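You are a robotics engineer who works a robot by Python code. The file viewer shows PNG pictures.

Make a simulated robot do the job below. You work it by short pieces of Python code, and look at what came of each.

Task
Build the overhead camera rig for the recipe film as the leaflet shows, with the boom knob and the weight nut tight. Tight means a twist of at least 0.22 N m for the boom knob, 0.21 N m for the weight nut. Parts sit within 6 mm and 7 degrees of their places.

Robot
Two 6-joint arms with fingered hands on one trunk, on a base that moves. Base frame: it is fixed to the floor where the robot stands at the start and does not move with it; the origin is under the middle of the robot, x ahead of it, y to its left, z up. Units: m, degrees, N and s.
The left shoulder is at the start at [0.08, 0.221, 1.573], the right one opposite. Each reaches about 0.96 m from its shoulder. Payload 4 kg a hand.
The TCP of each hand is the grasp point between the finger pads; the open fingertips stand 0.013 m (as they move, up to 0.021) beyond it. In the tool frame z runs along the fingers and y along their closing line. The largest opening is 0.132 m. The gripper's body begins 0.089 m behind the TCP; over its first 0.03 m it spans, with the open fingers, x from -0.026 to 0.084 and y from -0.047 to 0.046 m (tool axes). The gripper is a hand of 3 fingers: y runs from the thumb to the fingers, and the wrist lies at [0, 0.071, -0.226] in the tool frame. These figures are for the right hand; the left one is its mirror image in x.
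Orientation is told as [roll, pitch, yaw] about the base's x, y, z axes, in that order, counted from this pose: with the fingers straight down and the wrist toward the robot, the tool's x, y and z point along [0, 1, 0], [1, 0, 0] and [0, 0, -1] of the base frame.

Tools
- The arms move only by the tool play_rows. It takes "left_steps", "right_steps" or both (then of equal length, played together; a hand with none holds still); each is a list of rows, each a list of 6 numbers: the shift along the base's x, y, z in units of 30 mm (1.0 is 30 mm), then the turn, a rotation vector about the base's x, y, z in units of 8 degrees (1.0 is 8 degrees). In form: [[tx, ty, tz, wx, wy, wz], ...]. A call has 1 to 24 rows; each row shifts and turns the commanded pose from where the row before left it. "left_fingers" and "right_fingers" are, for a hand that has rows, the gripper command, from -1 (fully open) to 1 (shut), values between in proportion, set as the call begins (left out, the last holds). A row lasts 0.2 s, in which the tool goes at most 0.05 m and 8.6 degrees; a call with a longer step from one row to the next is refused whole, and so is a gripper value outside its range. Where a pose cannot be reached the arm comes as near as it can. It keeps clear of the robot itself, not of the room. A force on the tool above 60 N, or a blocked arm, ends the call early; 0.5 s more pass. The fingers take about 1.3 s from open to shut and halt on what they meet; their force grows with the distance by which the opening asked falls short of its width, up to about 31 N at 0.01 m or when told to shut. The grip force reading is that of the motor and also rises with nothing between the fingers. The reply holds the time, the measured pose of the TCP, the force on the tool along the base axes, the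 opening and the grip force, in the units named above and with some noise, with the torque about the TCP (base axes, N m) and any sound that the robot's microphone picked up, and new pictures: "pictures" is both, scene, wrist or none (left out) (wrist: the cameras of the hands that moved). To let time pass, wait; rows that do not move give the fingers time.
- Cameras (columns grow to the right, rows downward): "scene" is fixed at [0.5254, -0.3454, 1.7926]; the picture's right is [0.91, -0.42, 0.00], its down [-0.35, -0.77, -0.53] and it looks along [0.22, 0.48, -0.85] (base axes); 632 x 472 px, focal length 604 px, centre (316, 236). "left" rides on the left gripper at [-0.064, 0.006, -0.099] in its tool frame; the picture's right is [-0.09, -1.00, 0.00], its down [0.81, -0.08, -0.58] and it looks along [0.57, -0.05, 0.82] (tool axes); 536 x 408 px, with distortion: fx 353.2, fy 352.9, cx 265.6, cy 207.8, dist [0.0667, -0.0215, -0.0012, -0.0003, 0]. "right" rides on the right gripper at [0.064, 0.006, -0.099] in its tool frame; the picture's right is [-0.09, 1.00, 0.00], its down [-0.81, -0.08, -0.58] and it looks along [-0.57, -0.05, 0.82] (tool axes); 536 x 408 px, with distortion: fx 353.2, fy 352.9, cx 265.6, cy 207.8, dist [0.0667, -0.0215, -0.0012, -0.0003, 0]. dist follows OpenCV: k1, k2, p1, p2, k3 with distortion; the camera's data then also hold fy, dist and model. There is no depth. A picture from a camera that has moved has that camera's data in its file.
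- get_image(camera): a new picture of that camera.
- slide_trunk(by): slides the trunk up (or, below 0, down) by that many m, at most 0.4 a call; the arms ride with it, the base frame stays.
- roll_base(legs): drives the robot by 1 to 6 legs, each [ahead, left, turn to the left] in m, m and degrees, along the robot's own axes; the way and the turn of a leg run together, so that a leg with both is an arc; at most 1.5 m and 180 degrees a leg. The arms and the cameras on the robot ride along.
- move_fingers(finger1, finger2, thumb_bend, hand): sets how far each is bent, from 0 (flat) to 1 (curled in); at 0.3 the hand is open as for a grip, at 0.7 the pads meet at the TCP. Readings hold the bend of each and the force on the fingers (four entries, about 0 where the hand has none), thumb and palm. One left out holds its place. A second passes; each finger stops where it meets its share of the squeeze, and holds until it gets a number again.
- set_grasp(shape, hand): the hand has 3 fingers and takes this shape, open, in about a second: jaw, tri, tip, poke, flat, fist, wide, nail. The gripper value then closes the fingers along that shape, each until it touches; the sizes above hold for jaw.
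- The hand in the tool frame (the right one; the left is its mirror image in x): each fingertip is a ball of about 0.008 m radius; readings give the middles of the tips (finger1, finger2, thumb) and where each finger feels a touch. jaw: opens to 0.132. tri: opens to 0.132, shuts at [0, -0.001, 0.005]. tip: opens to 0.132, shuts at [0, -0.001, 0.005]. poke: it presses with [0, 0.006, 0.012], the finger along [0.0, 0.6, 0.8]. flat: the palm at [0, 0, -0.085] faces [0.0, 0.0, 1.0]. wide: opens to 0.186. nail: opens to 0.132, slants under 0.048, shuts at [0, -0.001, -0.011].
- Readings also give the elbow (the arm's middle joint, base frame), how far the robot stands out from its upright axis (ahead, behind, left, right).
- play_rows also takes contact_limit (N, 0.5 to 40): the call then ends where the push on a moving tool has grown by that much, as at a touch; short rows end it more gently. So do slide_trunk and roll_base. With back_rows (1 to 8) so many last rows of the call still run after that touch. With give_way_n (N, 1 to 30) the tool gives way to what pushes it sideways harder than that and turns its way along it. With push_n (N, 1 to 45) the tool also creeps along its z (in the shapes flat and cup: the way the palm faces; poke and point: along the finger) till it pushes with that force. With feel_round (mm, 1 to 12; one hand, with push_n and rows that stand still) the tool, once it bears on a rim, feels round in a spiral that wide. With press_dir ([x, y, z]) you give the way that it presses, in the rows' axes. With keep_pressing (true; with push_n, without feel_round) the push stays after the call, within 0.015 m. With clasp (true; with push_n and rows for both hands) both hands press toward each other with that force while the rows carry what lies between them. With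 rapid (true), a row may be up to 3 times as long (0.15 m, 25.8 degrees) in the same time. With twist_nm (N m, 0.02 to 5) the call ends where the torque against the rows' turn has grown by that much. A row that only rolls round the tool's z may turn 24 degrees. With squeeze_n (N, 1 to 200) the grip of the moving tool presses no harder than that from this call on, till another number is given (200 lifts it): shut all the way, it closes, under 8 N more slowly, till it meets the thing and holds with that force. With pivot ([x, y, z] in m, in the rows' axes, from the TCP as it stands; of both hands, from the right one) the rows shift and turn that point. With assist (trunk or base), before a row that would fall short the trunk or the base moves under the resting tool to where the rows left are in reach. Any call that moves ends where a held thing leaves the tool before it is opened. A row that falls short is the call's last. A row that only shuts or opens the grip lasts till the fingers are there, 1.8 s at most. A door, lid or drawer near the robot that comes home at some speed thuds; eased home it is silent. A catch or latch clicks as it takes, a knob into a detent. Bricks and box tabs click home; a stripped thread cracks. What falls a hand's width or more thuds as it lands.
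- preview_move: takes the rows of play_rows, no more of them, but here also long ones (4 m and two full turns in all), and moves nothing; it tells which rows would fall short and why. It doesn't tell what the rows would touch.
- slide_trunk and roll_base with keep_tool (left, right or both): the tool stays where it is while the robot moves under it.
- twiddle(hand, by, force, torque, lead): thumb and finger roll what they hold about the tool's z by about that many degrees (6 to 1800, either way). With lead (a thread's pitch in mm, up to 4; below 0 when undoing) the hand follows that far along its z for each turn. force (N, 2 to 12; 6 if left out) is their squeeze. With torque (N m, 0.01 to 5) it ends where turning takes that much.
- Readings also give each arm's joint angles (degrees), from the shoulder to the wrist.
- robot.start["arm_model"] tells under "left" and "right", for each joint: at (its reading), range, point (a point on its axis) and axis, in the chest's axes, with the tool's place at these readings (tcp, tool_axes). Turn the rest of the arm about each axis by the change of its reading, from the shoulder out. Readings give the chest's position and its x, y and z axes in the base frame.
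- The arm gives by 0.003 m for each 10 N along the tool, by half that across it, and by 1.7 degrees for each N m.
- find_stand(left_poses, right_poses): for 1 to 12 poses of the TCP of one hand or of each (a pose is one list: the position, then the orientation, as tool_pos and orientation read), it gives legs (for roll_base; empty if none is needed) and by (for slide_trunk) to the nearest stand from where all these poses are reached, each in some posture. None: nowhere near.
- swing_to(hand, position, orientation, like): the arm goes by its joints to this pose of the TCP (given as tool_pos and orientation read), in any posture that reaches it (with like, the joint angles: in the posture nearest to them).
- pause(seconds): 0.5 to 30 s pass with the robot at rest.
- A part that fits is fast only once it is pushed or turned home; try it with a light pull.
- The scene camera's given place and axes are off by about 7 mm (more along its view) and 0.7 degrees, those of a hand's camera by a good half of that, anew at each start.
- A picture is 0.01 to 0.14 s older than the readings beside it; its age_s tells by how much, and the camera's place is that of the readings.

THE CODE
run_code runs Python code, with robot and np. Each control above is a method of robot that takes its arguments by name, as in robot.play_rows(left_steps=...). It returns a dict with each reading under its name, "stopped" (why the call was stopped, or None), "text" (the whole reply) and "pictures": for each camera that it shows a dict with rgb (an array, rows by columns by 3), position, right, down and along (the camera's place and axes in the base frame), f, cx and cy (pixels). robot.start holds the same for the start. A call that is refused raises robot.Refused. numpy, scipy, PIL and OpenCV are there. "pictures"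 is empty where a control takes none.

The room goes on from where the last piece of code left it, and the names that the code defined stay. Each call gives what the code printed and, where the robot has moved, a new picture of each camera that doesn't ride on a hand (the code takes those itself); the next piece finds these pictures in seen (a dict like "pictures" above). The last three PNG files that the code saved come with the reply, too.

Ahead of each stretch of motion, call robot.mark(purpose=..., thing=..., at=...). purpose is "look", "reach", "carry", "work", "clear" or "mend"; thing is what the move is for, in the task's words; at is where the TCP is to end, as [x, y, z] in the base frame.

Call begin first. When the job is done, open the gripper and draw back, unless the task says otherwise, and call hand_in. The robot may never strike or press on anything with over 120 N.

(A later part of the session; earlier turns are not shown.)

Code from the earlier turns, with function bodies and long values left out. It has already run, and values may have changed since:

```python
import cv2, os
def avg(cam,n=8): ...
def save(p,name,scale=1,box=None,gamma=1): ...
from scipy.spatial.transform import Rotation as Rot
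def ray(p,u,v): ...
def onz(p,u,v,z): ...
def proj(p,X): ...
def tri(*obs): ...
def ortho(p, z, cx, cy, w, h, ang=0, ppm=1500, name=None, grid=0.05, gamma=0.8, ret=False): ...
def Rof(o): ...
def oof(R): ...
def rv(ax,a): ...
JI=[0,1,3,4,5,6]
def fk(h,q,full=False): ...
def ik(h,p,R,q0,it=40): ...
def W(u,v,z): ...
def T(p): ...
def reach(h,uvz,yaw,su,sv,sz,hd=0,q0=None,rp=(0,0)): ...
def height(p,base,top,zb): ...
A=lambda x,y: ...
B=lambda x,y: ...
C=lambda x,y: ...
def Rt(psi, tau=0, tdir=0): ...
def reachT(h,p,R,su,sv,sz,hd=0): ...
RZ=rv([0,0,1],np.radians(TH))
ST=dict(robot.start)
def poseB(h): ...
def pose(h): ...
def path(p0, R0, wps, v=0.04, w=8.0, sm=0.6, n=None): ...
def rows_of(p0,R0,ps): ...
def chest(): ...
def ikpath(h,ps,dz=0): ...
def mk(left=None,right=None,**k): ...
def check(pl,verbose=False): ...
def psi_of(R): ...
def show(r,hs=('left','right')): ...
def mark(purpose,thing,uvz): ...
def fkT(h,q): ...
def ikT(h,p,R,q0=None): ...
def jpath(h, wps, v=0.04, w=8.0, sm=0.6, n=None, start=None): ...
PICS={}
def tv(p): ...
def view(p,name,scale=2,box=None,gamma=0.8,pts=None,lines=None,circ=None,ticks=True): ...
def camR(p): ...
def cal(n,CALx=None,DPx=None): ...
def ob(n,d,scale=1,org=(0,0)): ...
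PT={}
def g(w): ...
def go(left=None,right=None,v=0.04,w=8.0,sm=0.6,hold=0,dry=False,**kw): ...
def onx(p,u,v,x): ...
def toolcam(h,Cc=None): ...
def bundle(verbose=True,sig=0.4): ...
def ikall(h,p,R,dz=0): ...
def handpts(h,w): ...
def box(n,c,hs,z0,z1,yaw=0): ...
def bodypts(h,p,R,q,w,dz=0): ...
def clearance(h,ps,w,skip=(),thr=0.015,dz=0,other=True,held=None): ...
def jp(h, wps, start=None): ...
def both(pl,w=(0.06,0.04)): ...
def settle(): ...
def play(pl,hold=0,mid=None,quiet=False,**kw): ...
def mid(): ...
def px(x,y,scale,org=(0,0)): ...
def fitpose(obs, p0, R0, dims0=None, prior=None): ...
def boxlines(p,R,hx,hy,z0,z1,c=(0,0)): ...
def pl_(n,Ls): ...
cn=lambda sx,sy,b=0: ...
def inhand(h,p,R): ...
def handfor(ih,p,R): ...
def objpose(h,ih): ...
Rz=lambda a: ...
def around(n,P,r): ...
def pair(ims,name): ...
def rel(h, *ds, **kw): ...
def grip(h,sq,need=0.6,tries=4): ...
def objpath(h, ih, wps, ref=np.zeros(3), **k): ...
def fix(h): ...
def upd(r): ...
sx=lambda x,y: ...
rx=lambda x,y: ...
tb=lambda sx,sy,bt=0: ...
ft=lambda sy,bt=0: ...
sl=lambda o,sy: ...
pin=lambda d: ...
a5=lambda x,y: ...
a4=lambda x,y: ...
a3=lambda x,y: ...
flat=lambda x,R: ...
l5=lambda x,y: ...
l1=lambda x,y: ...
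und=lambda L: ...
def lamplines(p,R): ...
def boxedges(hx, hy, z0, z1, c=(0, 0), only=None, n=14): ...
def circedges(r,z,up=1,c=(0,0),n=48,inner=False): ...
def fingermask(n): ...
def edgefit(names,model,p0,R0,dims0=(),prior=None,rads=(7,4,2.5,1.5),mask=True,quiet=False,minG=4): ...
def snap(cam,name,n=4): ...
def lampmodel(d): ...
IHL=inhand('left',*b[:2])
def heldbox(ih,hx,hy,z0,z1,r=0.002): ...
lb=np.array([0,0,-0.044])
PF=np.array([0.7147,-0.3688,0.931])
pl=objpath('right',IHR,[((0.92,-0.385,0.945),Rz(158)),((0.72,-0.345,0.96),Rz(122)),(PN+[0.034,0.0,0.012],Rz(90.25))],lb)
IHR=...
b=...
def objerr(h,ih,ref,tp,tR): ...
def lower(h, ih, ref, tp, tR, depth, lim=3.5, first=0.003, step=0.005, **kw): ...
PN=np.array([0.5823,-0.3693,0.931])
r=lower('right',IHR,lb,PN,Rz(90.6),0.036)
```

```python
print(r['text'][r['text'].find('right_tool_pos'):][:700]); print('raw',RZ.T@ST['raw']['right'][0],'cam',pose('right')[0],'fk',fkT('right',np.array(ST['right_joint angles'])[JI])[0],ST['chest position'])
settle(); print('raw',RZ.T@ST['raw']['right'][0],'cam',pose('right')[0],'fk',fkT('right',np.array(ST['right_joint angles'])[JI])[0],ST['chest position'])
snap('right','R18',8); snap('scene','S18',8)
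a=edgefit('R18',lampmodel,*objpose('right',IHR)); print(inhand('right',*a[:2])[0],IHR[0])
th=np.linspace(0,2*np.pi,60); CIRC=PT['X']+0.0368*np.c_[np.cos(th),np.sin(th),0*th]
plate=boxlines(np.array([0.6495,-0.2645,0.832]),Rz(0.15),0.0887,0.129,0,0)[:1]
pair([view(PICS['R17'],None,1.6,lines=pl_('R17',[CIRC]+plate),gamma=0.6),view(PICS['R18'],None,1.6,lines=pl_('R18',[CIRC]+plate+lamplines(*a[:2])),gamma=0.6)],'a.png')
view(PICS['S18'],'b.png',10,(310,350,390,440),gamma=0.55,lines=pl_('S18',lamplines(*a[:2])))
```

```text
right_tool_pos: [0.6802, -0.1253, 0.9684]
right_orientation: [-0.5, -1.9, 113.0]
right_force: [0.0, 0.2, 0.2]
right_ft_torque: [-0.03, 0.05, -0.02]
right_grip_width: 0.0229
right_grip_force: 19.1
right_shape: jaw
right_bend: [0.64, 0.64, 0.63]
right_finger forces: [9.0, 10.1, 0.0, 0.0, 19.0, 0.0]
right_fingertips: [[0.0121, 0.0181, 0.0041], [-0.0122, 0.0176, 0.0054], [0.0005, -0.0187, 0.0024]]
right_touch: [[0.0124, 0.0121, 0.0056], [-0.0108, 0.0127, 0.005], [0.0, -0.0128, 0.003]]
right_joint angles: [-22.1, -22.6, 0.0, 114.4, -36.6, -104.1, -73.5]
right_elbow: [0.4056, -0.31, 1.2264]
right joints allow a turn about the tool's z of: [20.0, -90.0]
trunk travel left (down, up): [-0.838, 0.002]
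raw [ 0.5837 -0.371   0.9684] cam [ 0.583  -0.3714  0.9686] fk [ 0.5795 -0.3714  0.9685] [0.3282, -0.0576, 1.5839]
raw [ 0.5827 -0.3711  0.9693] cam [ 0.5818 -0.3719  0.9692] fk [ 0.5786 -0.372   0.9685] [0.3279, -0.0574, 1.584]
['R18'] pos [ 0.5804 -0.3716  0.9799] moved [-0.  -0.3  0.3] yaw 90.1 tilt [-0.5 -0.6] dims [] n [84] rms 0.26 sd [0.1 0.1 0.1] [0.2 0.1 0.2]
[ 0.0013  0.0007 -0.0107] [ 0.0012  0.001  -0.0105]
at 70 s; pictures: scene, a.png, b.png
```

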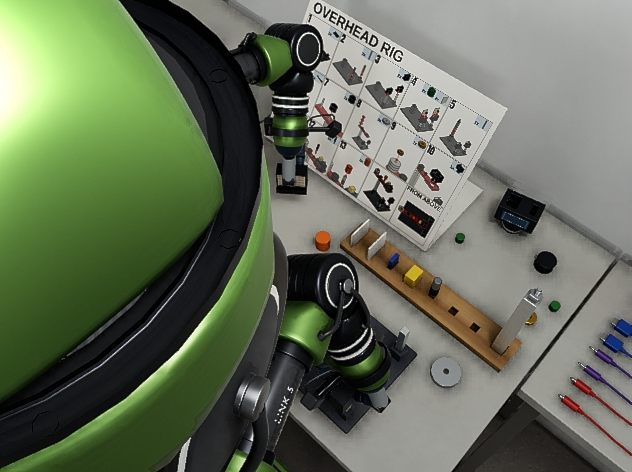

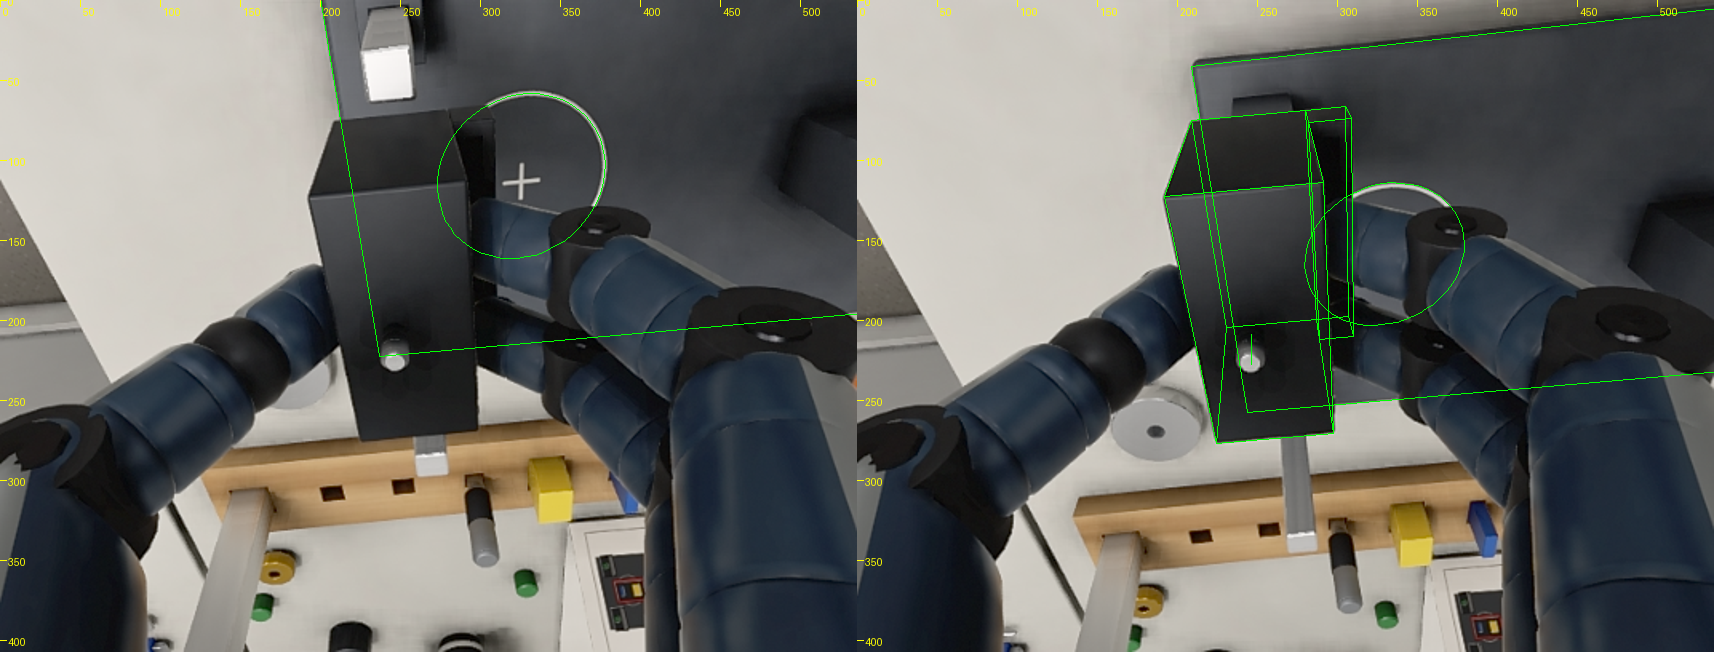

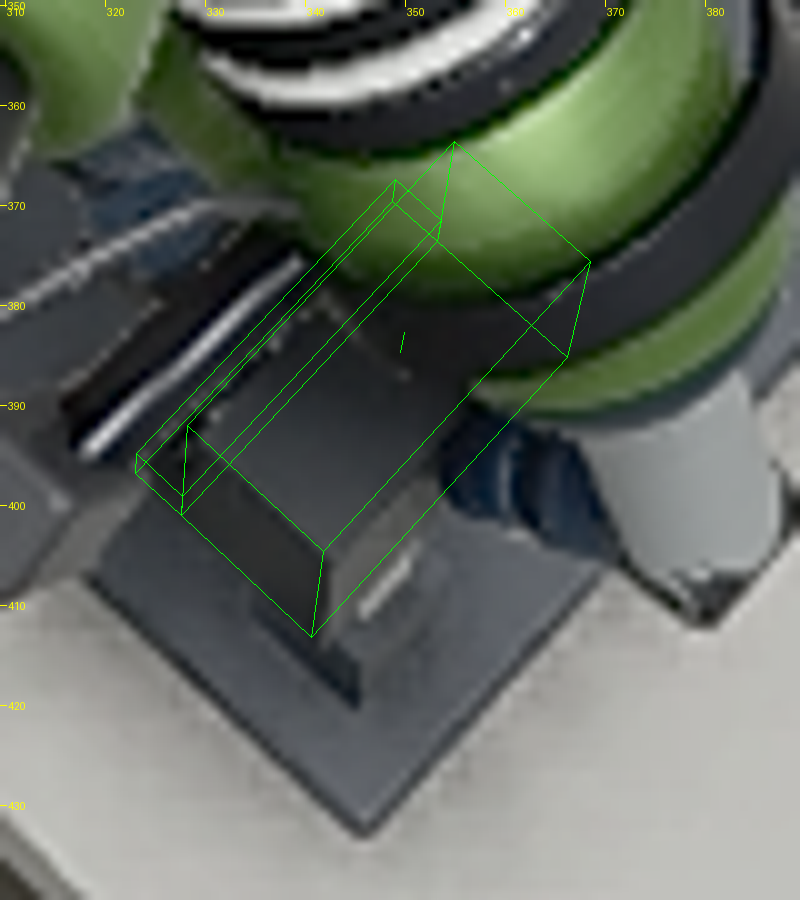

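```python
print({k:v for k,v in ST.items() if 'force' in k or 'torque' in k})
def platemodel(d): return boxedges(0.0887,0.1289,-0.008,0,only=('top',),n=40)
P0=np.array([0.6495,-0.2645,0.832])
for n in('R2','R17','R18'): edgefit(n,platemodel,P0,Rz(0.15),prior=lambda x,R:flat(x,R)+[(x[2]-0.832)/0.0005],rads=(4,2.5,1.5))
objerr('right',IHR,lb,PN,Rz(90.6))
view(PICS['R18'],'a.png',5,(190,20,340,130),gamma=0.45,lines=pl_('R18',boxlines(np.r_[PT['sN'][:2],0.8606],Rz(0.2),0.0112,0.0112,-0.0286,0)))
```

```text
{'left_force': [0.4, -0.8, -1.9], 'left_ft_torque': [0.0, -0.03, 0.0], 'left_grip_force': 17.8, 'left_finger forces': [7.5, 8.1, 0.1, 0.1, 15.5, 0.0], 'right_force': [0.2, 0.2, -0.8], 'right_ft_torque': [0.01, 0.02, -0.02], 'right_grip_force': 18.4, 'right_finger forces': [9.0, 10.2, 0.0, 0.1, 18.9, 0.0], 'left_mean force': [0.11, 0.46, -0.67], 'right_mean force': [-0.16, 0.17, -0.25]}
['R2'] pos [ 0.6491 -0.2649  0.8335] moved [-0.4 -0.4  1.5] yaw 0.1 tilt [ 0. -0.] dims [] n [128] rms 0.24 sd [0.1 0.1 0.2] [0.1 0.1 0.1]
['R17'] pos [ 0.6495 -0.2631  0.832 ] moved [ 0.   1.4 -0. ] yaw 1.9 tilt [-0. -0.] dims [] n [14] rms 0.26 sd [20.   0.7  0.5] [0.1 0.1 0.3]
['R18'] pos [ 0.6474 -0.2645  0.8322] moved [-2.1 -0.   0.2] yaw -0.0 tilt [-0.  0.] dims [] n [44] rms 0.35 sd [0.1 0.3 0.5] [0.1 0.1 0.1]
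obj err mm [-1.6 -1.9  4.7] deg [ 0.2 -0.3 -0.4]
at 70 s; pictures: a.png
```

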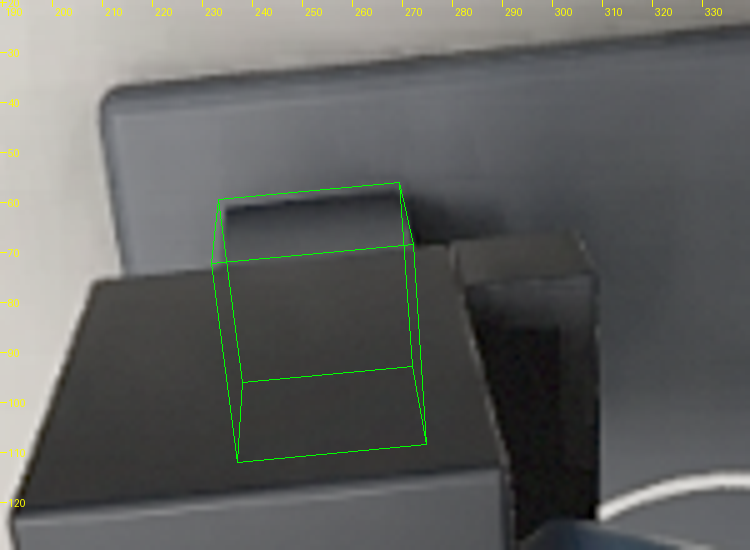

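```python
mark('mend','first lamp',(0.5835,-0.3692,0.95))
r=rel('right',(0.0019,0.0019,-0.001),(0,0,0)); settle(); e,a=objerr('right',IHR,lb,PN,Rz(90.6))
if np.abs(e[:2]-[0.0003,0]).max()<0.0009:
    r=rel('right',*[(0,0,-0.002)]*4,*[(0,0,-0.005)]*6,contact_limit=3.5); objerr('right',IHR,lb,PN,Rz(90.6))
```

```text
t=70.9 right uvz [ 0.5828 -0.3686  0.9672] psi 90.8 z [ 0.008  0.032 -0.999] F [-0.1  0.6 -0.9] M [ 0.02 -0.03  0.  ] w 0.0226 gf 18.5 ff [8.3, 8.9, 0.0, 0.1, 17.3, 0.0] q [ -22  -22  114  -36 -104  -73]
  > right joints allow a turn about the tool's z of: [20.0, -90.0]
  > right_touch: [[0.0116, 0.0128, 0.004], [-0.0107, 0.0114, 0.0054], [-0.0003, -0.0123, 0.0041]]
obj err mm [-0.5  1.6  2.9] deg [ 0.2 -0.3 -0.5]
at 71 s; pictures: scene
```

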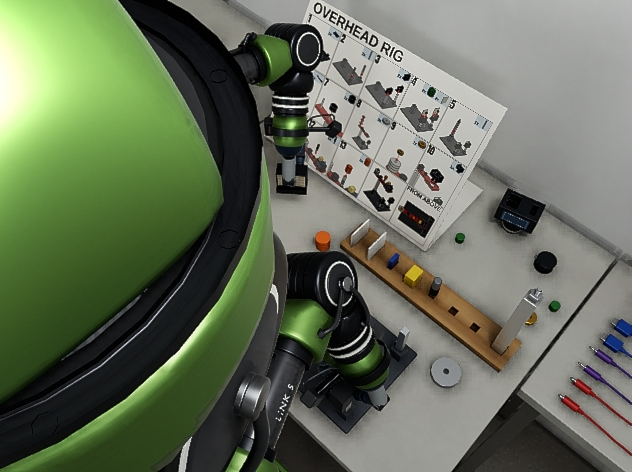

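```python
snap('right','R19',8)
def platenear(d): 
    E=boxedges(0.0887,0.1289,-0.008,0,n=60); return [E[6],E[3]]
sockm=lambda d:boxedges(0.0108,0.0108,-0.0286,0,c=(-0.066,-0.1047))
def flow(n0,n1,boxes):
    for b in boxes:
        A_=PICS[n0]['rgb'][b[1]:b[3],b[0]:b[2]].mean(2).astype(np.float32); B_=PICS[n1]['rgb'].mean(2).astype(np.float32)
        Wm=np.float32([[1,0,b[0]],[0,1,b[1]]]); m=cv2.matchTemplate(B_[max(0,b[1]-12):b[3]+12,b[0]-12:b[2]+12],A_,cv2.TM_CCOEFF_NORMED); j=np.unravel_index(m.argmax(),m.shape)
        Wm[0,2]+=j[1]-12; Wm[1,2]+=j[0]-min(12,b[1]); _,Wm=cv2.findTransformECC(A_,B_,Wm,cv2.MOTION_TRANSLATION,(3,50,1e-5),None,3)
        c=np.array([(b[0]+b[2])/2,(b[1]+b[3])/2]); X=onz(cal(n0),*c,0.832); pr=proj(cal(n1),X)[0]-c
        print(b,'seen',(Wm[:,2]-b[:2]).round(2),'predicted by readings',pr.round(2),'mm/px %.2f'%((X-cal(n0)['position'])@cal(n0)['along']/353*1000))
flow('R18','R19',[(198,25,228,55),(170,255,205,285)])
print(PICS['R19']['tcp'][0]-PICS['R18']['tcp'][0], RZ.T@ST['raw']['right'][0],fkT('right',np.array(ST['right_joint angles'])[JI])[0])
```

```text
(198, 25, 228, 55) seen [-4.71 -2.37] predicted by readings [-6.37 -0.62] mm/px 0.61
(170, 255, 205, 285) seen [-3.32  0.04] predicted by readings [-4.16  1.15] mm/px 0.91
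[ 0.0011  0.0035 -0.0018] [ 0.583  -0.3678  0.9672] [ 0.5797 -0.3697  0.9666]
at 71 s; pictures: none, as the robot has not moved
```

```python
def sil(E,campos,p=np.zeros(3),R=np.eye(3)):
    out=[]
    for e in E:
        vw=campos-(e[0]@R.T+p); k=((vw*(e[2]@R.T)).sum(1)>0)^((vw*(e[3]@R.T)).sum(1)>0)
        if k.any(): out.append(tuple(x[k] for x in e))
    return out
def flatline(a,b,n=6):
    a=np.array(a,float);b=np.array(b,float);t=np.linspace(0,1,n)[:,None]; return [(a+(b-a)*t,np.tile((b-a)/np.linalg.norm(b-a),(n,1)),np.tile([0,0,1.],(n,1)),np.tile([0,0,1.],(n,1)))]
def ring(r,c): return [(e[0],e[1],e[2],e[2]) for e in circedges(r,0,c=c,n=60)]
def plateE(d,cp):
    E=sil(boxedges(d[0],d[1],-0.009,0,only=('top','bot'),n=60),cp,P0)
    return E+ring(d[2]-0.001,(0,d[3]))+ring(d[2]+0.001,(0,d[3]))
PD=[0.0887,0.1289,0.0368,-0.0548]
for n in('R2','R5','R17','R18','R19','L1'):
    cp=cal(n)['position']
    edgefit(n,lambda d:plateE(d,cp),P0,Rz(0.15),PD,prior=lambda x,R:flat(x,R)+[(x[2]-0.832)/0.0005,x[5]/0.002]+list((x[6:]-PD)/(0.001 if n=='R2' else 0.0001)),rads=(2.5,1.5,1.2),minG=10)
```

```text
['R2'] pos [ 0.6487 -0.2645  0.8321] moved [-0.8  0.   0.1] yaw 0.1 tilt [-0.1  0. ] dims [ 0.0892  0.1294  0.0361 -0.0545] n [308] rms 0.16 sd [0.1 0.2 0.5] [0.1 0.1 0. ]
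['R5'] pos [ 0.6496 -0.2643  0.832 ] moved [ 0.1  0.2 -0. ] yaw 0.1 tilt [-0. -0.] dims [ 0.0887  0.1289  0.0368 -0.0548] n [21] rms 0.08 sd [0.4 0.2 0.5] [0.1 0.1 0.1]
['R17'] pos [ 0.6489 -0.2644  0.8326] moved [-0.6  0.1  0.6] yaw 0.2 tilt [0. 0.] dims [ 0.0887  0.129   0.0368 -0.0547] n [60] rms 0.23 sd [0.2 0.1 0.4] [0.1 0.1 0.1]
['R18'] pos [ 0.6488 -0.2641  0.8323] moved [-0.7  0.4  0.3] yaw 0.1 tilt [-0.  0.] dims [ 0.0887  0.1289  0.0368 -0.0548] n [73] rms 0.28 sd [0.1 0.3 0.4] [0.1 0.1 0.1]
['R19'] pos [ 0.6485 -0.2638  0.8322] moved [-1.   0.7  0.2] yaw -0.0 tilt [-0. -0.] dims [ 0.0887  0.1289  0.0368 -0.0548] n [80] rms 0.41 sd [0.2 0.3 0.4] [0.1 0.1 0.1]
['L1'] pos [ 0.6479 -0.2673  0.8315] moved [-1.6 -2.8 -0.5] yaw 0.2 tilt [-0.3 -0.4] dims [ 0.0889  0.1287  0.0368 -0.0548] n [343] rms 0.40 sd [0.3 0.3 0.3] [0.1 0.1 0.1]
at 71 s; pictures: none, as the robot has not moved
```

```python
PD=[0.0892,0.1294,0.0361,-0.0545]; P0=np.array([0.6487,-0.2645,0.832])
def platefit(n,quiet=False):
    cp=cal(n)['position']
    p,R,_=edgefit(n,lambda d:plateE(PD,cp),P0,Rz(0.1),prior=lambda x,R:[R[0,2]/0.0003,R[1,2]/0.0003,(x[2]-0.832)/0.0005,x[5]/0.001]+list((x[:2]-P0[:2])/0.002),rads=(4,2.5,1.5,1.2),minG=10,quiet=quiet)
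    return p-P0
d17=platefit('R17'); d18=platefit('R18'); d19=platefit('R19')
e,a=objerr('right',IHR,lb,PN,Rz(90.6)); print('true err',((e-(d19-d17))*1000).round(1))
```

```text
['R17'] pos [ 0.6483 -0.2641  0.8328] moved [-0.4  0.4  0.8] yaw 0.1 tilt [0. 0.] dims [] n [64] rms 0.21 sd [0.1 0.1 0.3] [0.  0.  0.1]
['R18'] pos [ 0.6493 -0.2651  0.8323] moved [ 0.6 -0.6  0.3] yaw 0.1 tilt [ 0. -0.] dims [] n [79] rms 0.30 sd [0.1 0.3 0.3] [0. 0. 0.]
['R19'] pos [ 0.649  -0.2632  0.8318] moved [ 0.3  1.3 -0.2] yaw 0.1 tilt [ 0. -0.] dims [] n [77] rms 0.36 sd [0.1 0.2 0.4] [0.  0.  0.1]
obj err mm [-0.5  1.6  2.9] deg [ 0.2 -0.3 -0.5]
true err [-1.3  0.7  3.9]
at 71 s; pictures: none, as the robot has not moved
```

```python
r=rel('right',(0.0013,-0.0007,-0.0005),(0,0,-0.0015),(0,0,-0.002),(0,0,-0.002),(0,0,-0.003),*[(0,0,-0.005)]*6,contact_limit=3.5); settle(); objerr('right',IHR,lb,PN,Rz(90.6))
snap('right','R20',8); d20=platefit('R20'); print(ST['right_mean force'])
```

```text
STOPPED: stopped in row 10 (right hand): the force on the tool changed by as much as was asked; the commanded pose now lies on the row's line, as far along as the tool got
t=73.9 right uvz [ 0.5842 -0.3706  0.9456] psi 90.9 z [ 0.008  0.031 -0.999] F [-0.8 -0.1  0.9] M [ 0.02 -0.01 -0.01] w 0.023 gf 18.1 ff [9.0, 8.7, 0.0, 0.0, 17.9, 0.0] q [ -22  -22  110  -36 -101  -71]
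  > right joints allow a turn about the tool's z of: [20.0, -90.0]
  > stopped in row 10 (right hand): the force on the tool changed by as much as was asked; the commanded pose now lies on the row's line, as far along as the tool got
  > right_touch: [[0.0125, 0.0117, 0.0042], [-0.0107, 0.0122, 0.0056], [0.0002, -0.014, 0.0045]]
obj err mm [  0.4  -0.5 -18.9] deg [ 0.1 -0.3 -0.4]
['R20'] pos [ 0.6482 -0.2618  0.8319] moved [-0.5  2.7 -0.1] yaw 0.1 tilt [ 0. -0.] dims [] n [70] rms 0.35 sd [0.1 0.3 0.2] [0.  0.  0.1]
[-0.23, 0.16, -0.16]
at 74 s; pictures: scene
```

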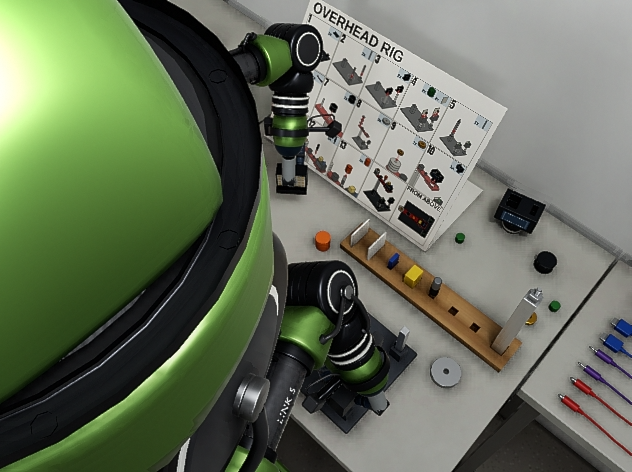

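```python
mark('work','first lamp',pose('right')[0])
def press(h,f=6,n=4,**kw):
    r=upd(robot.play_rows(**{h+'_steps':[[0]*6]*n},push_n=f,press_dir=[0,0,-1],**kw)); show(r,[h]); print(ST.get(h+'_mean force')); return r
r=press('right',6); objerr('right',IHR,lb,PN,Rz(90.6))
snap('right','R21',4); a=edgefit('R21',lampmodel,*objpose('right',IHR))
```

```text
t=75.3 right uvz [ 0.5839 -0.3701  0.9436] psi 91.0 z [ 0.009  0.031 -0.999] F [ 0.1 -0.7  5.7] M [-0.01  0.05  0.  ] w 0.0229 gf 17.2 ff [9.4, 9.0, 0.1, 0.0, 18.3, 0.0] q [ -22  -22  110  -36 -101  -71]
  > right joints allow a turn about the tool's z of: [30.0, -90.0]
  > right_touch: [[0.0117, 0.0119, 0.0039], [-0.0111, 0.0119, 0.0054], [0.0004, -0.014, 0.0032]]
[0.08, -0.15, 3.57]
obj err mm [  0.5  -0.2 -20.9] deg [ 0.1 -0.3 -0.3]
['R21'] pos [ 0.5827 -0.3703  0.9549] moved [ 0.2 -0.7  0.8] yaw 90.6 tilt [ 1.2 -1.2] dims [] n [84] rms 0.28 sd [0.1 0.1 0.1] [0.2 0.1 0.2]
at 75 s; pictures: scene
```

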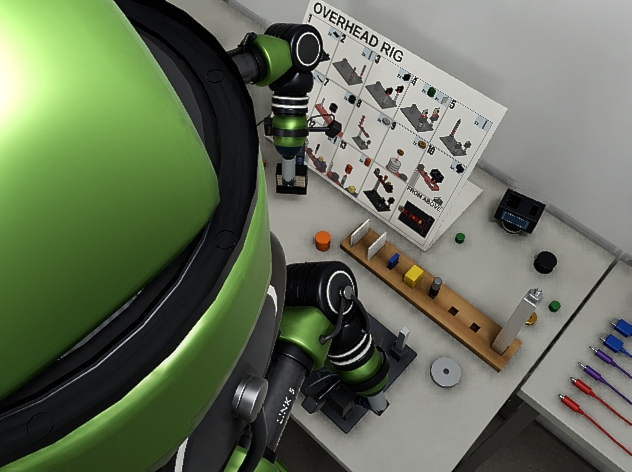

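```python
mark('clear','first lamp',pose('right')[0]+[0,0,0.035])
r=upd(robot.play_rows(right_steps=[[0]*6],right_fingers=g(0.042))); show(r,['right'])
box('lampN',(0.583,-0.3655),(0.0275,0.017),0.911,0.955); box('pinN',(0.583,-0.372),(0.003,0.003),0.911,0.965)
for dz in(0,-0.02,-0.03,-0.04,-0.05,-0.06,-0.08):
    print(dz,[ikall('left',*handfor(IHL,PF+np.array(o)+[0,0,0.044],Rz(90.25)),dz) for o in([0.034,0,0.012],[0,0.03,0.012],[0,0,0.005],[0,0,-0.022])])
```

```text
t=77.0 right uvz [ 0.5838 -0.3702  0.9437] psi 91.0 z [ 0.009  0.031 -0.999] F [ 0.3 -0.   0.4] M [-0.02 -0.01 -0.03] w 0.0417 gf 0.1 ff [0.0, 0.1, 0.0, 0.0, 0.0, 0.0] q [ -22  -22  110  -36 -101  -71]
  > right joints allow a turn about the tool's z of: [20.0, -90.0]
0 [[[-51, 53, 12, -23, -95, -35]], [[-52, 33, 49, -25, -112, -41]], [[-53, 41, 34, -23, -106, -36]], []]
-0.02 [[[-51, 45, 31, -24, -106, -39]], [], [[-53, 39, 42, -23, -111, -39]], [[-54, 42, 31, -22, -104, -36]]]
-0.03 [[[-51, 44, 35, -24, -108, -40]], [], [[-53, 38, 45, -24, -113, -40]], [[-53, 40, 35, -23, -106, -37]]]
-0.04 [[[-51, 43, 39, -25, -111, -42]], [], [[-53, 37, 48, -24, -115, -41]], [[-53, 39, 39, -23, -109, -38]]]
-0.05 [[[-51, 42, 42, -25, -113, -43]], [], [], [[-53, 38, 43, -23, -111, -39]]]
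-0.06 [[[-51, 41, 45, -26, -115, -44]], [], [], [[-53, 38, 46, -24, -113, -40]]]
-0.08 [[], [], [], []]
at 77 s; pictures: scene
```

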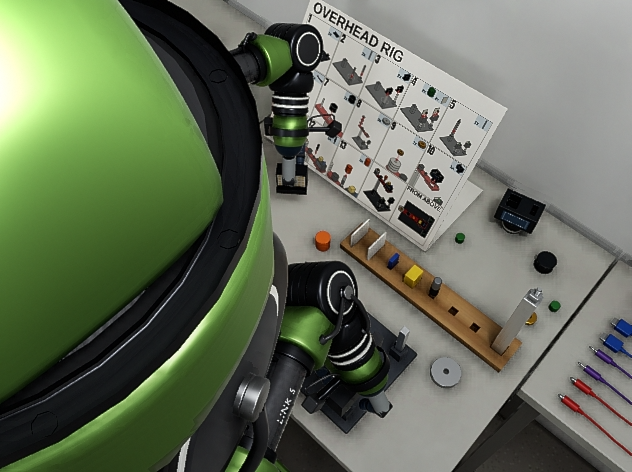

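```python
tL,RL=handfor(IHL,PF+np.array([0.034,0,0.012+0.025+0.044]),Rz(90.25))
wl=jp('left',[(tL,RL,[-51,44,33,-24,-107,-40])])
print(np.array([p for p,R in wl]).T,[round(float(np.degrees(np.arccos(-R[2,2])))) for p,R in wl])
p,R=pose('right'); park=np.array([0.56,-0.66,0.985])
wr=[(p+[0,0,0.038],R,0.022),((0.575,-0.5,0.985),Rt(112,0),0.05),(park,Rt(100,8,-30),0.05)]
pl={'left':path(*pose('left'),wl),'right':path(*pose('right'),wr)}; n=len(pl['left']); print(n,len(pl['right']))
pl['right']=path(*pose('right'),wr,n=min(n,14)); pl['right']+= [pl['right'][-1]]*(n-len(pl['right']))
clearance('left',pl['left'],0.022,thr=0.04,held=heldbox(IHL,0.021,0.0275,-0.044,0),other=False); clearance('right',pl['right'],0.042,thr=0.03,other=False); both(pl,(0.022,0.042))
```

```text
[[ 0.8298  0.8377  0.8427  0.8445  0.8431  0.8383  0.8303  0.8191  0.805   0.7883  0.7694  0.7488]
 [-0.0484 -0.076  -0.1054 -0.1362 -0.1677 -0.1995 -0.231  -0.2617 -0.2911 -0.3189 -0.3448 -0.3686]
 [ 0.9213  0.9254  0.9303  0.936   0.9424  0.9493  0.9568  0.9648  0.9734  0.9827  0.9927  1.0035]] [3, 5, 7, 9, 10, 10, 10, 9, 8, 7, 4, 2]
18 10
left 18 rows; short: [] qmin [ -51   26   33  -24 -107  -40] qmax [  -4   44   50   25 -107   40] | near: {'d2': (39, 7, 'held'), 'd1': (30, 5, 'held'), 'pF': (31, 16, 'held')}
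right 18 rows; short: [] qmin [ -22  -29  110  -39 -104 -138] qmax [ 48 -21 121 -23 -53 -72] | near: {'pN': (17, 0, 'finger'), 'lampN': (-2, 1, 'finger'), 'pinN': (5, 4, 'finger')}
arm-arm mm 145 at 17
at 77 s; pictures: none, as the robot has not moved
```

```python
wr[0]=(p+[0,0,0.046],R,0.022); wr[1]=((0.575,-0.5,0.992),Rt(100,0),0.05); wr[2]=(park,Rt(90,8,-30),0.05)
pl['right']=path(*pose('right'),wr,n=14); pl['right']+= [pl['right'][-1]]*(n-14)
clearance('right',pl['right'],0.042,thr=0.02,other=False); both(pl,(0.022,0.042))
mark('carry','second lamp',(0.7147,-0.3688,0.945))
r=play(pl); r=upd(robot.slide_trunk(by=-0.025)); settle(); show(r)
snap('left','L22',8)
a=edgefit('L22',lampmodel,*objpose('left',IHL)); IHL=inhand('left',*a[:2]); print(IHL[0])
b=edgefit('L22',lambda d:boxedges(d[0],d[0],-0.06,0,only=('top',)),PF,Rz(0.25),[0.0054],prior=lambda x,R:[(x[2]-0.931)/0.0003,R[0,2]/0.005,R[1,2]/0.005,x[5]/0.02,(x[6]-0.0054)/0.0002],rads=(10,6,4,2.5))
dL22=platefit('L22')
view(PICS['L22'],'a.png',3,(130,0,430,280),lines=pl_('L22',lamplines(*a[:2])+boxlines(b[0],b[1],0.0057,0.0057,-0.07,0)[1:2]),gamma=0.6)
```

```text
right 18 rows; short: [] qmin [ -22  -27  110  -39 -105 -125] qmax [ 46 -21 121 -30 -59 -72] | near: {'pN': (17, 0, 'finger'), 'lampN': (-1, 1, 'finger'), 'pinN': (12, 4, 'finger')}
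arm-arm mm 134 at 17
t=80.4 left uvz [ 0.8337 -0.2205  0.9556] psi -33.2 z [ 0.145 -0.095 -0.985] F [0.4 0.6 0.2] M [-0.02 -0.02  0.  ] w 0.0234 gf 17.9 ff [7.4, 8.2, 0.1, 0.0, 15.6, 0.1] q [ -30   35   43   -2 -108   -4]
t=80.4 right uvz [ 0.5721 -0.5339  0.9889] psi 97.9 z [ 0.031 -0.012 -0.999] F [ 0.   0.1 -0.5] M [ 0.02  0.   -0.01] w 0.0422 gf 0.0 ff [0.1, 0.0, 0.0, 0.1, 0.1, 0.1] q [  19  -28  121  -37  -74 -112]
  > right hand out of reach, approached as far as the arm can: row 10 (row 10: the arm would meet the robot's body; short by 0.03 m and 2.0 degrees)
  > left joints allow a turn about the tool's z of: [170.0, -180.0]
  > right joints allow a turn about the tool's z of: [60.0, 0.0]
  > left_touch: [[-0.0116, 0.0116, 0.004], [0.0117, 0.0118, 0.0053], [0.0, -0.0141, 0.0044]]
t=81.8 left uvz [ 0.8328 -0.2211  0.9315] psi -33.2 z [ 0.145 -0.094 -0.985] F [-0.4 -0.1 -0.7] M [0.   0.   0.03] w 0.0234 gf 18.1 ff [7.4, 8.1, 0.0, 0.1, 15.6, 0.1] q [ -30   35   43   -2 -108   -4]
t=81.8 right uvz [ 0.5735 -0.5344  0.9649] psi 97.9 z [ 0.032 -0.013 -0.999] F [-1.4  0.1  0.4] M [0.   0.01 0.02] w 0.0422 gf 0.1 ff [0.1, 0.0, 0.0, 0.0, 0.0, 0.0] q [  19  -28  120  -37  -74 -112]
  > left_touch: [[-0.0123, 0.011, 0.0037], [0.0119, 0.0116, 0.005], [0.0, -0.0148, 0.0041]]
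['L22'] pos [ 0.8311 -0.22    0.9397] moved [-0.8  0.5 -0.1] yaw 146.8 tilt [-7.6  5.8] dims [] n [84] rms 0.25 sd [0.1 0.1 0.1] [0.1 0.2 0.2]
[-0.0001 -0.0005 -0.0085]
Traceback (most recent call last):
  File "code66", line 9, in <module>
    b=edgefit('L22',lambda d:boxedges(d[0],d[0],-0.06,0,only=('top',)),PF,Rz(0.25),[0.0054],prior=lambda x,R:[(x[2]-0.931)/0.0003,R[0,2]/0.005,R[1,2]/0.005,x[5]/0.02,(x[6]-0.0054)/0.0002],rads=(10,6,4,2.5))
  File "code50", line 52, in edgefit
    s_=least_squares(res,x,x_scale=np.r_[[.001]*3,[.02]*3,[.001]*len(dims0)]); x=s_.x
  File "code50", line 50, in res
    r=np.concatenate(r); r=np.sign(r)*np.sqrt(np.log1p((r/(rad/2))**2))*(rad/2)
ValueError: need at least one array to concatenate
at 82 s; pictures: scene
```

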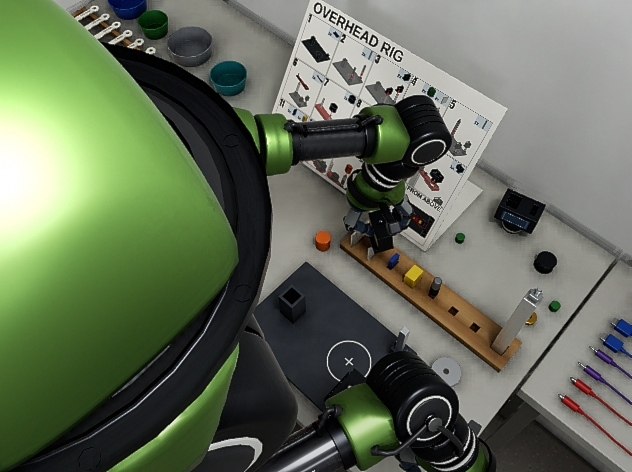

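```python
def preview(pl):
    ok=True
    n=max(len(x) for x in pl.values()); st=int(np.ceil(n/24))
    rows={}
    for h,ps in pl.items():
        q=ps[st-1::st]
        if (len(ps)%st): q=q+[ps[-1]]
        rows[h+'_steps']=rows_of(*pose(h),q)
    t=robot.preview_move(**rows)['text']
    if 'every row is in reach' not in t: print('PREVIEW:',t[:420]); ok=False
    return ok
def play(pl,hold=0,mid=None,quiet=False,pv=True,**kw):
    if pv and not preview(pl): raise RuntimeError('preview falls short')
    rows={h:rows_of(*pose(h),ps)+[[0]*6]*hold for h,ps in pl.items()}
    n=len(next(iter(rows.values()))); nc=int(np.ceil(n/24)); b=np.linspace(0,n,nc+1).round().astype(int)
    for i in range(nc):
        r=upd(robot.play_rows(**{h+'_steps':x[b[i]:b[i+1]] for h,x in rows.items()},**kw))
        if 'out of reach' in r['text']: show(r,tuple(pl)); raise RuntimeError('fell short')
        if r.get('stopped'):
            if 'contact_limit' not in kw and 'twist_nm' not in kw: show(r,tuple(pl)); raise RuntimeError('stopped')
            break
        if mid and i<nc-1: mid()
    if not quiet: show(r,tuple(pl))
    return r
tL,RL=handfor(IHL,PF+np.array([0.034,0,0.012+0.044]),Rz(90.25))
wl=jp('left',[(tL,RL,[-51,44,33,-24,-107,-40])]); wl=[(p+[0,0,0.008*np.sin(np.pi*(i+1)/12)],R) for i,(p,R) in enumerate(wl)]
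park=np.array([0.68,-0.70,0.965])
pl=mk(left=wl,right=[(park,Rt(90,5,0),0.045)])
clearance('left',pl['left'],0.022,thr=0.04,held=heldbox(IHL,0.021,0.0275,-0.044,0),other=False); clearance('right',pl['right'],0.042,thr=0.03,other=False); both(pl,(0.022,0.042)); print(preview(pl))
```

```text
left 9 rows; short: [] qmin [ -51   36   27  -25 -108  -38] qmax [ -31   47   41   -3 -105   -6] | near: {'d2': (26, 0, 'held'), 'd1': (37, 0, 'held'), 'pF': (9, 8, 'held')}
right 9 rows; short: [] qmin [  20  -26   97  -37  -74 -122] qmax [  38    0  119  -30  -70 -112] | near: {}
arm-arm mm 85 at 8
PREVIEW: right hand would fall short: row 2, 3, 4, 5, 6, 7, 8, 9 (row 2: the arm would meet the robot's body; short by 0.019 m and 1.0 degrees; another posture of the arm reaches the last pose; with assist the robot looks for a place from which the rows are in reach)
left fingertips at the last pose, as now bent (base frame): [[0.829, -0.082, 0.974], [0.851, -0.072, 0.974], [0.826, -0.043, 0.975]]
right fingertips at the last
False
at 82 s; pictures: scene
```

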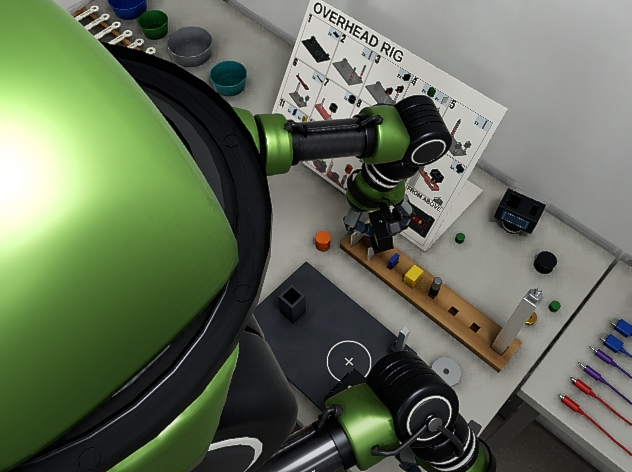

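```python
for via,park in(((0.65,-0.555,0.96),(0.71,-0.71,0.96)),((0.68,-0.56,0.96),(0.73,-0.73,0.96))):
    pl=mk(left=wl,right=[(via,Rt(95,3,0),0.048),(park,Rt(90,5,0),0.048)])
    clearance('right',pl['right'],0.042,thr=0.03,other=False); both(pl,(0.022,0.042))
    if preview(pl): break
else: raise RuntimeError
```

```text
right 9 rows; short: [] qmin [  18  -25   91  -37  -77 -120] qmax [  36    4  119  -31  -69 -111] | near: {}
arm-arm mm 85 at 8
at 82 s; pictures: scene
```

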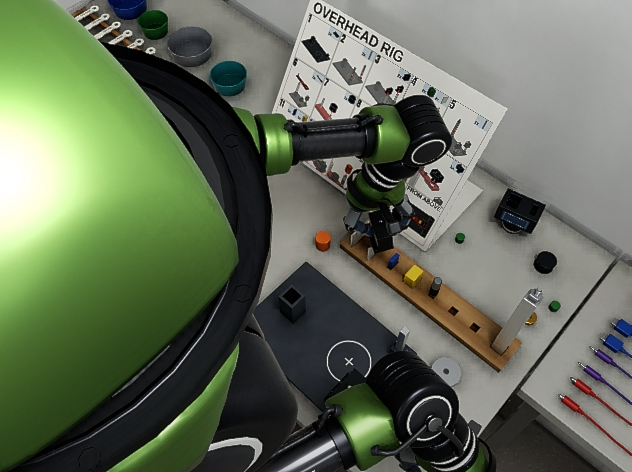

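```python
r=play(pl,hold=1,pv=False); settle()
snap('left','L22',8)
a=edgefit('L22',lampmodel,*objpose('left',IHL)); IHL=inhand('left',*a[:2]); print(IHL[0])
b=edgefit('L22',lambda d:boxedges(d[0],d[0],-0.06,0,only=('top',)),PF,Rz(0.25),[0.0054],prior=lambda x,R:[(x[2]-0.931)/0.0003,R[0,2]/0.005,R[1,2]/0.005,x[5]/0.02,(x[6]-0.0054)/0.0002],rads=(10,6,4,2.5))
dL22=platefit('L22')
view(PICS['L22'],'a.png',3,(130,0,430,280),lines=pl_('L22',lamplines(*a[:2])+boxlines(b[0],b[1],0.0057,0.0057,-0.07,0)[1:2]),gamma=0.6)
```

```text
t=84.2 left uvz [ 0.7479 -0.3698  0.98  ] psi -89.8 z [ 0.012 -0.008 -1.   ] F [ 0.1 -0.  -1.2] M [-0.05  0.03 -0.04] w 0.0234 gf 18.3 ff [7.4, 8.0, 0.1, 0.0, 15.5, 0.0] q [ -52   45   32  -25 -108  -39]
t=84.2 right uvz [ 0.7078 -0.7093  0.9613] psi 89.8 z [ 0.086 -0.002 -0.996] F [-0.6  0.   0.4] M [0.   0.01 0.03] w 0.0422 gf 0.0 ff [0.0, 0.1, 0.0, 0.1, 0.0, 0.0] q [  37    3   93  -31  -69 -120]
  > left joints allow a turn about the tool's z of: [130.0, -10.0]
  > right joints allow a turn about the tool's z of: [80.0, -40.0]
  > left_touch: [[-0.0118, 0.0121, 0.004], [0.0111, 0.0119, 0.0046], [0.0007, -0.0143, 0.0036]]
['L22'] pos [ 0.7468 -0.3701  0.9886] moved [ 0.1 -0.  -0.2] yaw 90.1 tilt [0.  0.2] dims [] n [84] rms 0.26 sd [0.1 0.1 0.1] [0.3 0.1 0.2]
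[ 0.0001 -0.0005 -0.0083]
['L22'] pos [ 0.7125 -0.3682  0.931 ] moved [-2.2  0.6 -0. ] yaw 0.9 tilt [-0.  0.] dims [0.0052] n [56] rms 0.33 sd [0.1 0.1 0.3] [0.3 0.3 0.6]
['L22'] pos [ 0.647  -0.2634  0.832 ] moved [-1.7  1.1 -0. ] yaw 0.0 tilt [ 0. -0.] dims [] n [50] rms 0.18 sd [0.1 0.2 0.5] [0. 0. 0.]
at 85 s; pictures: scene, a.png
```

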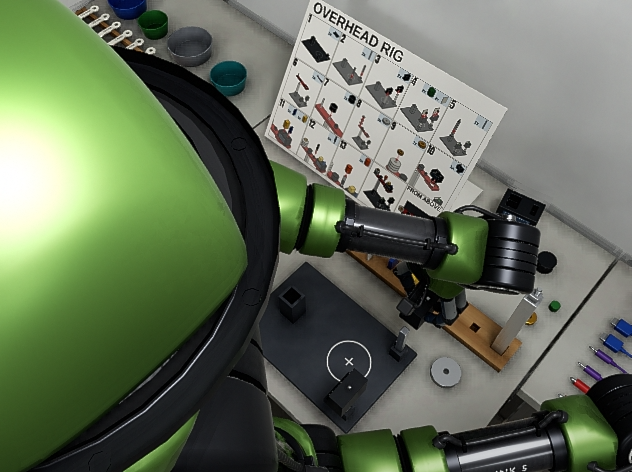

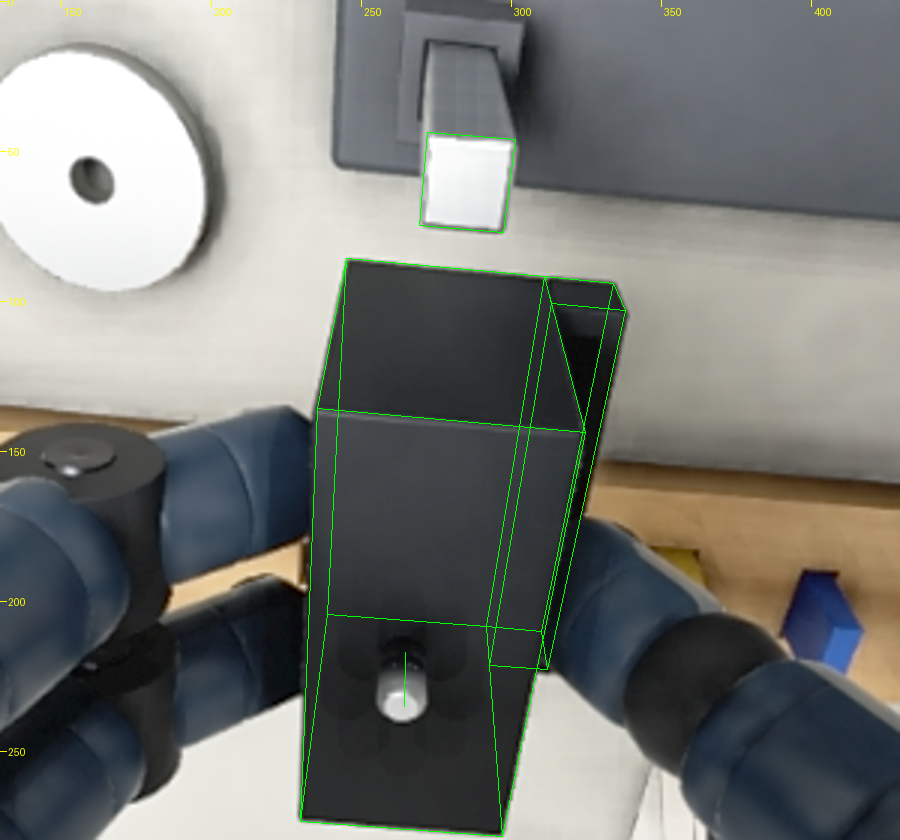

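```python
PF=b[0].copy()
r=play(objpath('left',IHL,[(PF+[0,0,0.005],Rz(90.6))],lb,v=0.02,sm=0.4),hold=1,quiet=True); settle()
snap('left','L23',8); d23=platefit('L23'); e,a_=objerr('left',IHL,lb,PF,Rz(90.6)); et=e-(d23-dL22); print('true',(et*1000).round(1))
cp=cal('L23')['position']
view(PICS['L23'],'a.png',2,gamma=0.6,lines=pl_('L23',boxlines(P0+d23,Rz(0.1),PD[0],PD[1],0,0)[:1]))
```

```text
['L23'] pos [ 0.6476 -0.2622  0.8316] moved [-1.1  2.3 -0.4] yaw 0.1 tilt [ 0. -0.] dims [] n [98] rms 0.20 sd [0.1 0.1 0.3] [0. 0. 0.]
obj err mm [1.5 2.  4.7] deg [-0.   0.1  0. ]
true [1.  0.8 5.1]
at 86 s; pictures: scene, a.png
```

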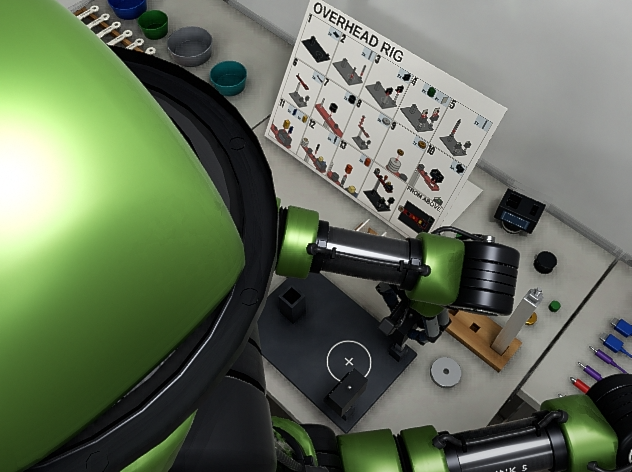

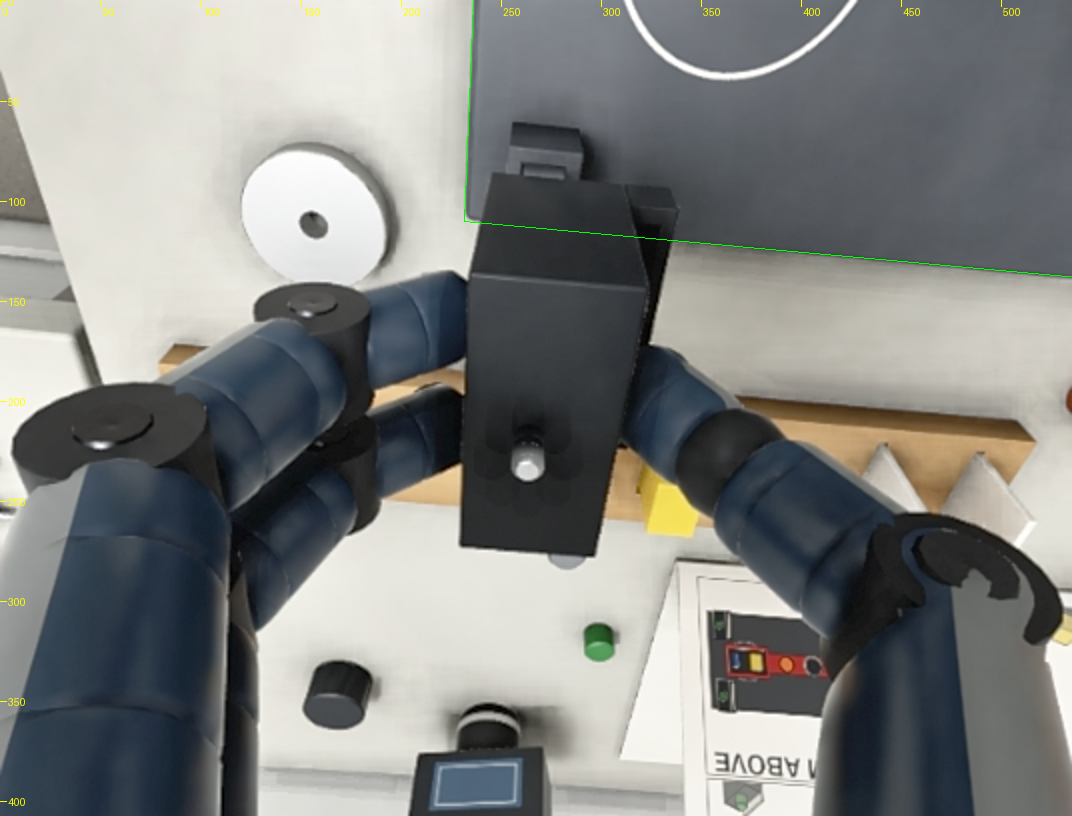

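```python
r=rel('left',(-0.0009,-0.0007,-0.0008),(0,0,-0.0017),(0,0,-0.002),(0,0,-0.002),(0,0,-0.003),*[(0,0,-0.005)]*4,contact_limit=3.5); e,_=objerr('left',IHL,lb,PF,Rz(90.6))
if e[2]<-0.015:
    mark('work','second lamp',pose('left')[0]); r=press('left',6); objerr('left',IHL,lb,PF,Rz(90.6))
    snap('left','L24',4); a=edgefit('L24',lampmodel,*objpose('left',IHL)); platefit('L24')
```

```text
STOPPED: stopped in row 4 (left hand): the force on the tool changed by as much as was asked; the commanded pose now lies on the row's line, as far along as the tool got
t=87.6 left uvz [ 0.7149 -0.3682  0.9695] psi -89.4 z [ 0.011 -0.007 -1.   ] F [-0.3 -0.2  0.1] M [-0.    0.02  0.02] w 0.0238 gf 17.9 ff [7.8, 9.5, 0.0, 0.1, 17.2, 0.1] q [ -54   39   41  -24 -112  -38]
  > left joints allow a turn about the tool's z of: [130.0, -210.0]
  > stopped in row 4 (left hand): the force on the tool changed by as much as was asked; the commanded pose now lies on the row's line, as far along as the tool got
  > left_touch: [[-0.012, 0.0116, 0.0039], [0.0106, 0.0113, 0.0042], [0.0, -0.0137, 0.0029]]
obj err mm [2.3 0.5 2.8] deg [-0.1  0.1 -0. ]
at 88 s; pictures: scene
```

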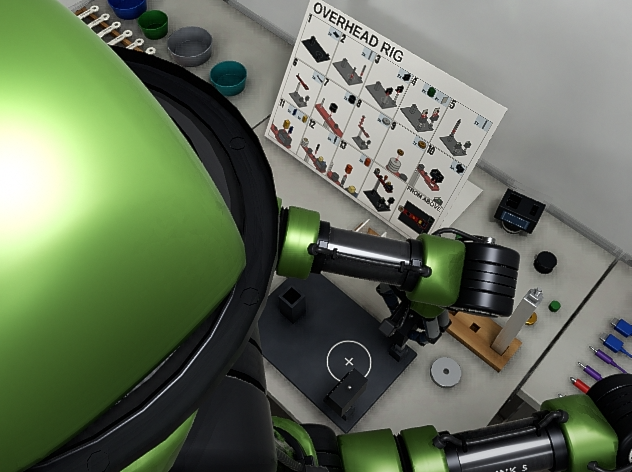

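```python
settle(); snap('left','L24',8); a=edgefit('L24',lampmodel,*objpose('left',IHL)); IHL=inhand('left',*a[:2]); d24=platefit('L24'); e,a_=objerr('left',IHL,lb,PF,Rz(90.6)); et=e-(d24-dL22); print('true',(et*1000).round(1))
# post edges and socket as seen in both pictures
for n,d in(('L22',dL22),('L23',d23),('L24',d24)):
    cp=cal(n)['position']
pair([view(PICS['L23'],None,9,(240,50,305,100),gamma=0.6),view(PICS['L24'],None,9,(240,50,305,100),gamma=0.6),view(PICS['L22'],None,5,(250,0,315,90),gamma=0.6)],'a.png')
```

```text
['L24'] pos [ 0.7146 -0.3673  0.9782] moved [-0.1  0.2  0.4] yaw 90.9 tilt [0.2 0.3] dims [] n [83] rms 0.24 sd [0.1 0.1 0.1] [0.3 0.1 0.2]
['L24'] pos [ 0.6488 -0.263   0.8317] moved [ 0.1  1.5 -0.3] yaw 0.1 tilt [ 0. -0.] dims [] n [101] rms 0.17 sd [0.1 0.1 0.3] [0. 0. 0.]
obj err mm [2.  0.8 3.2] deg [-0.3  0.2  0.3]
true [0.3 0.4 3.5]
at 88 s; pictures: scene, a.png
```

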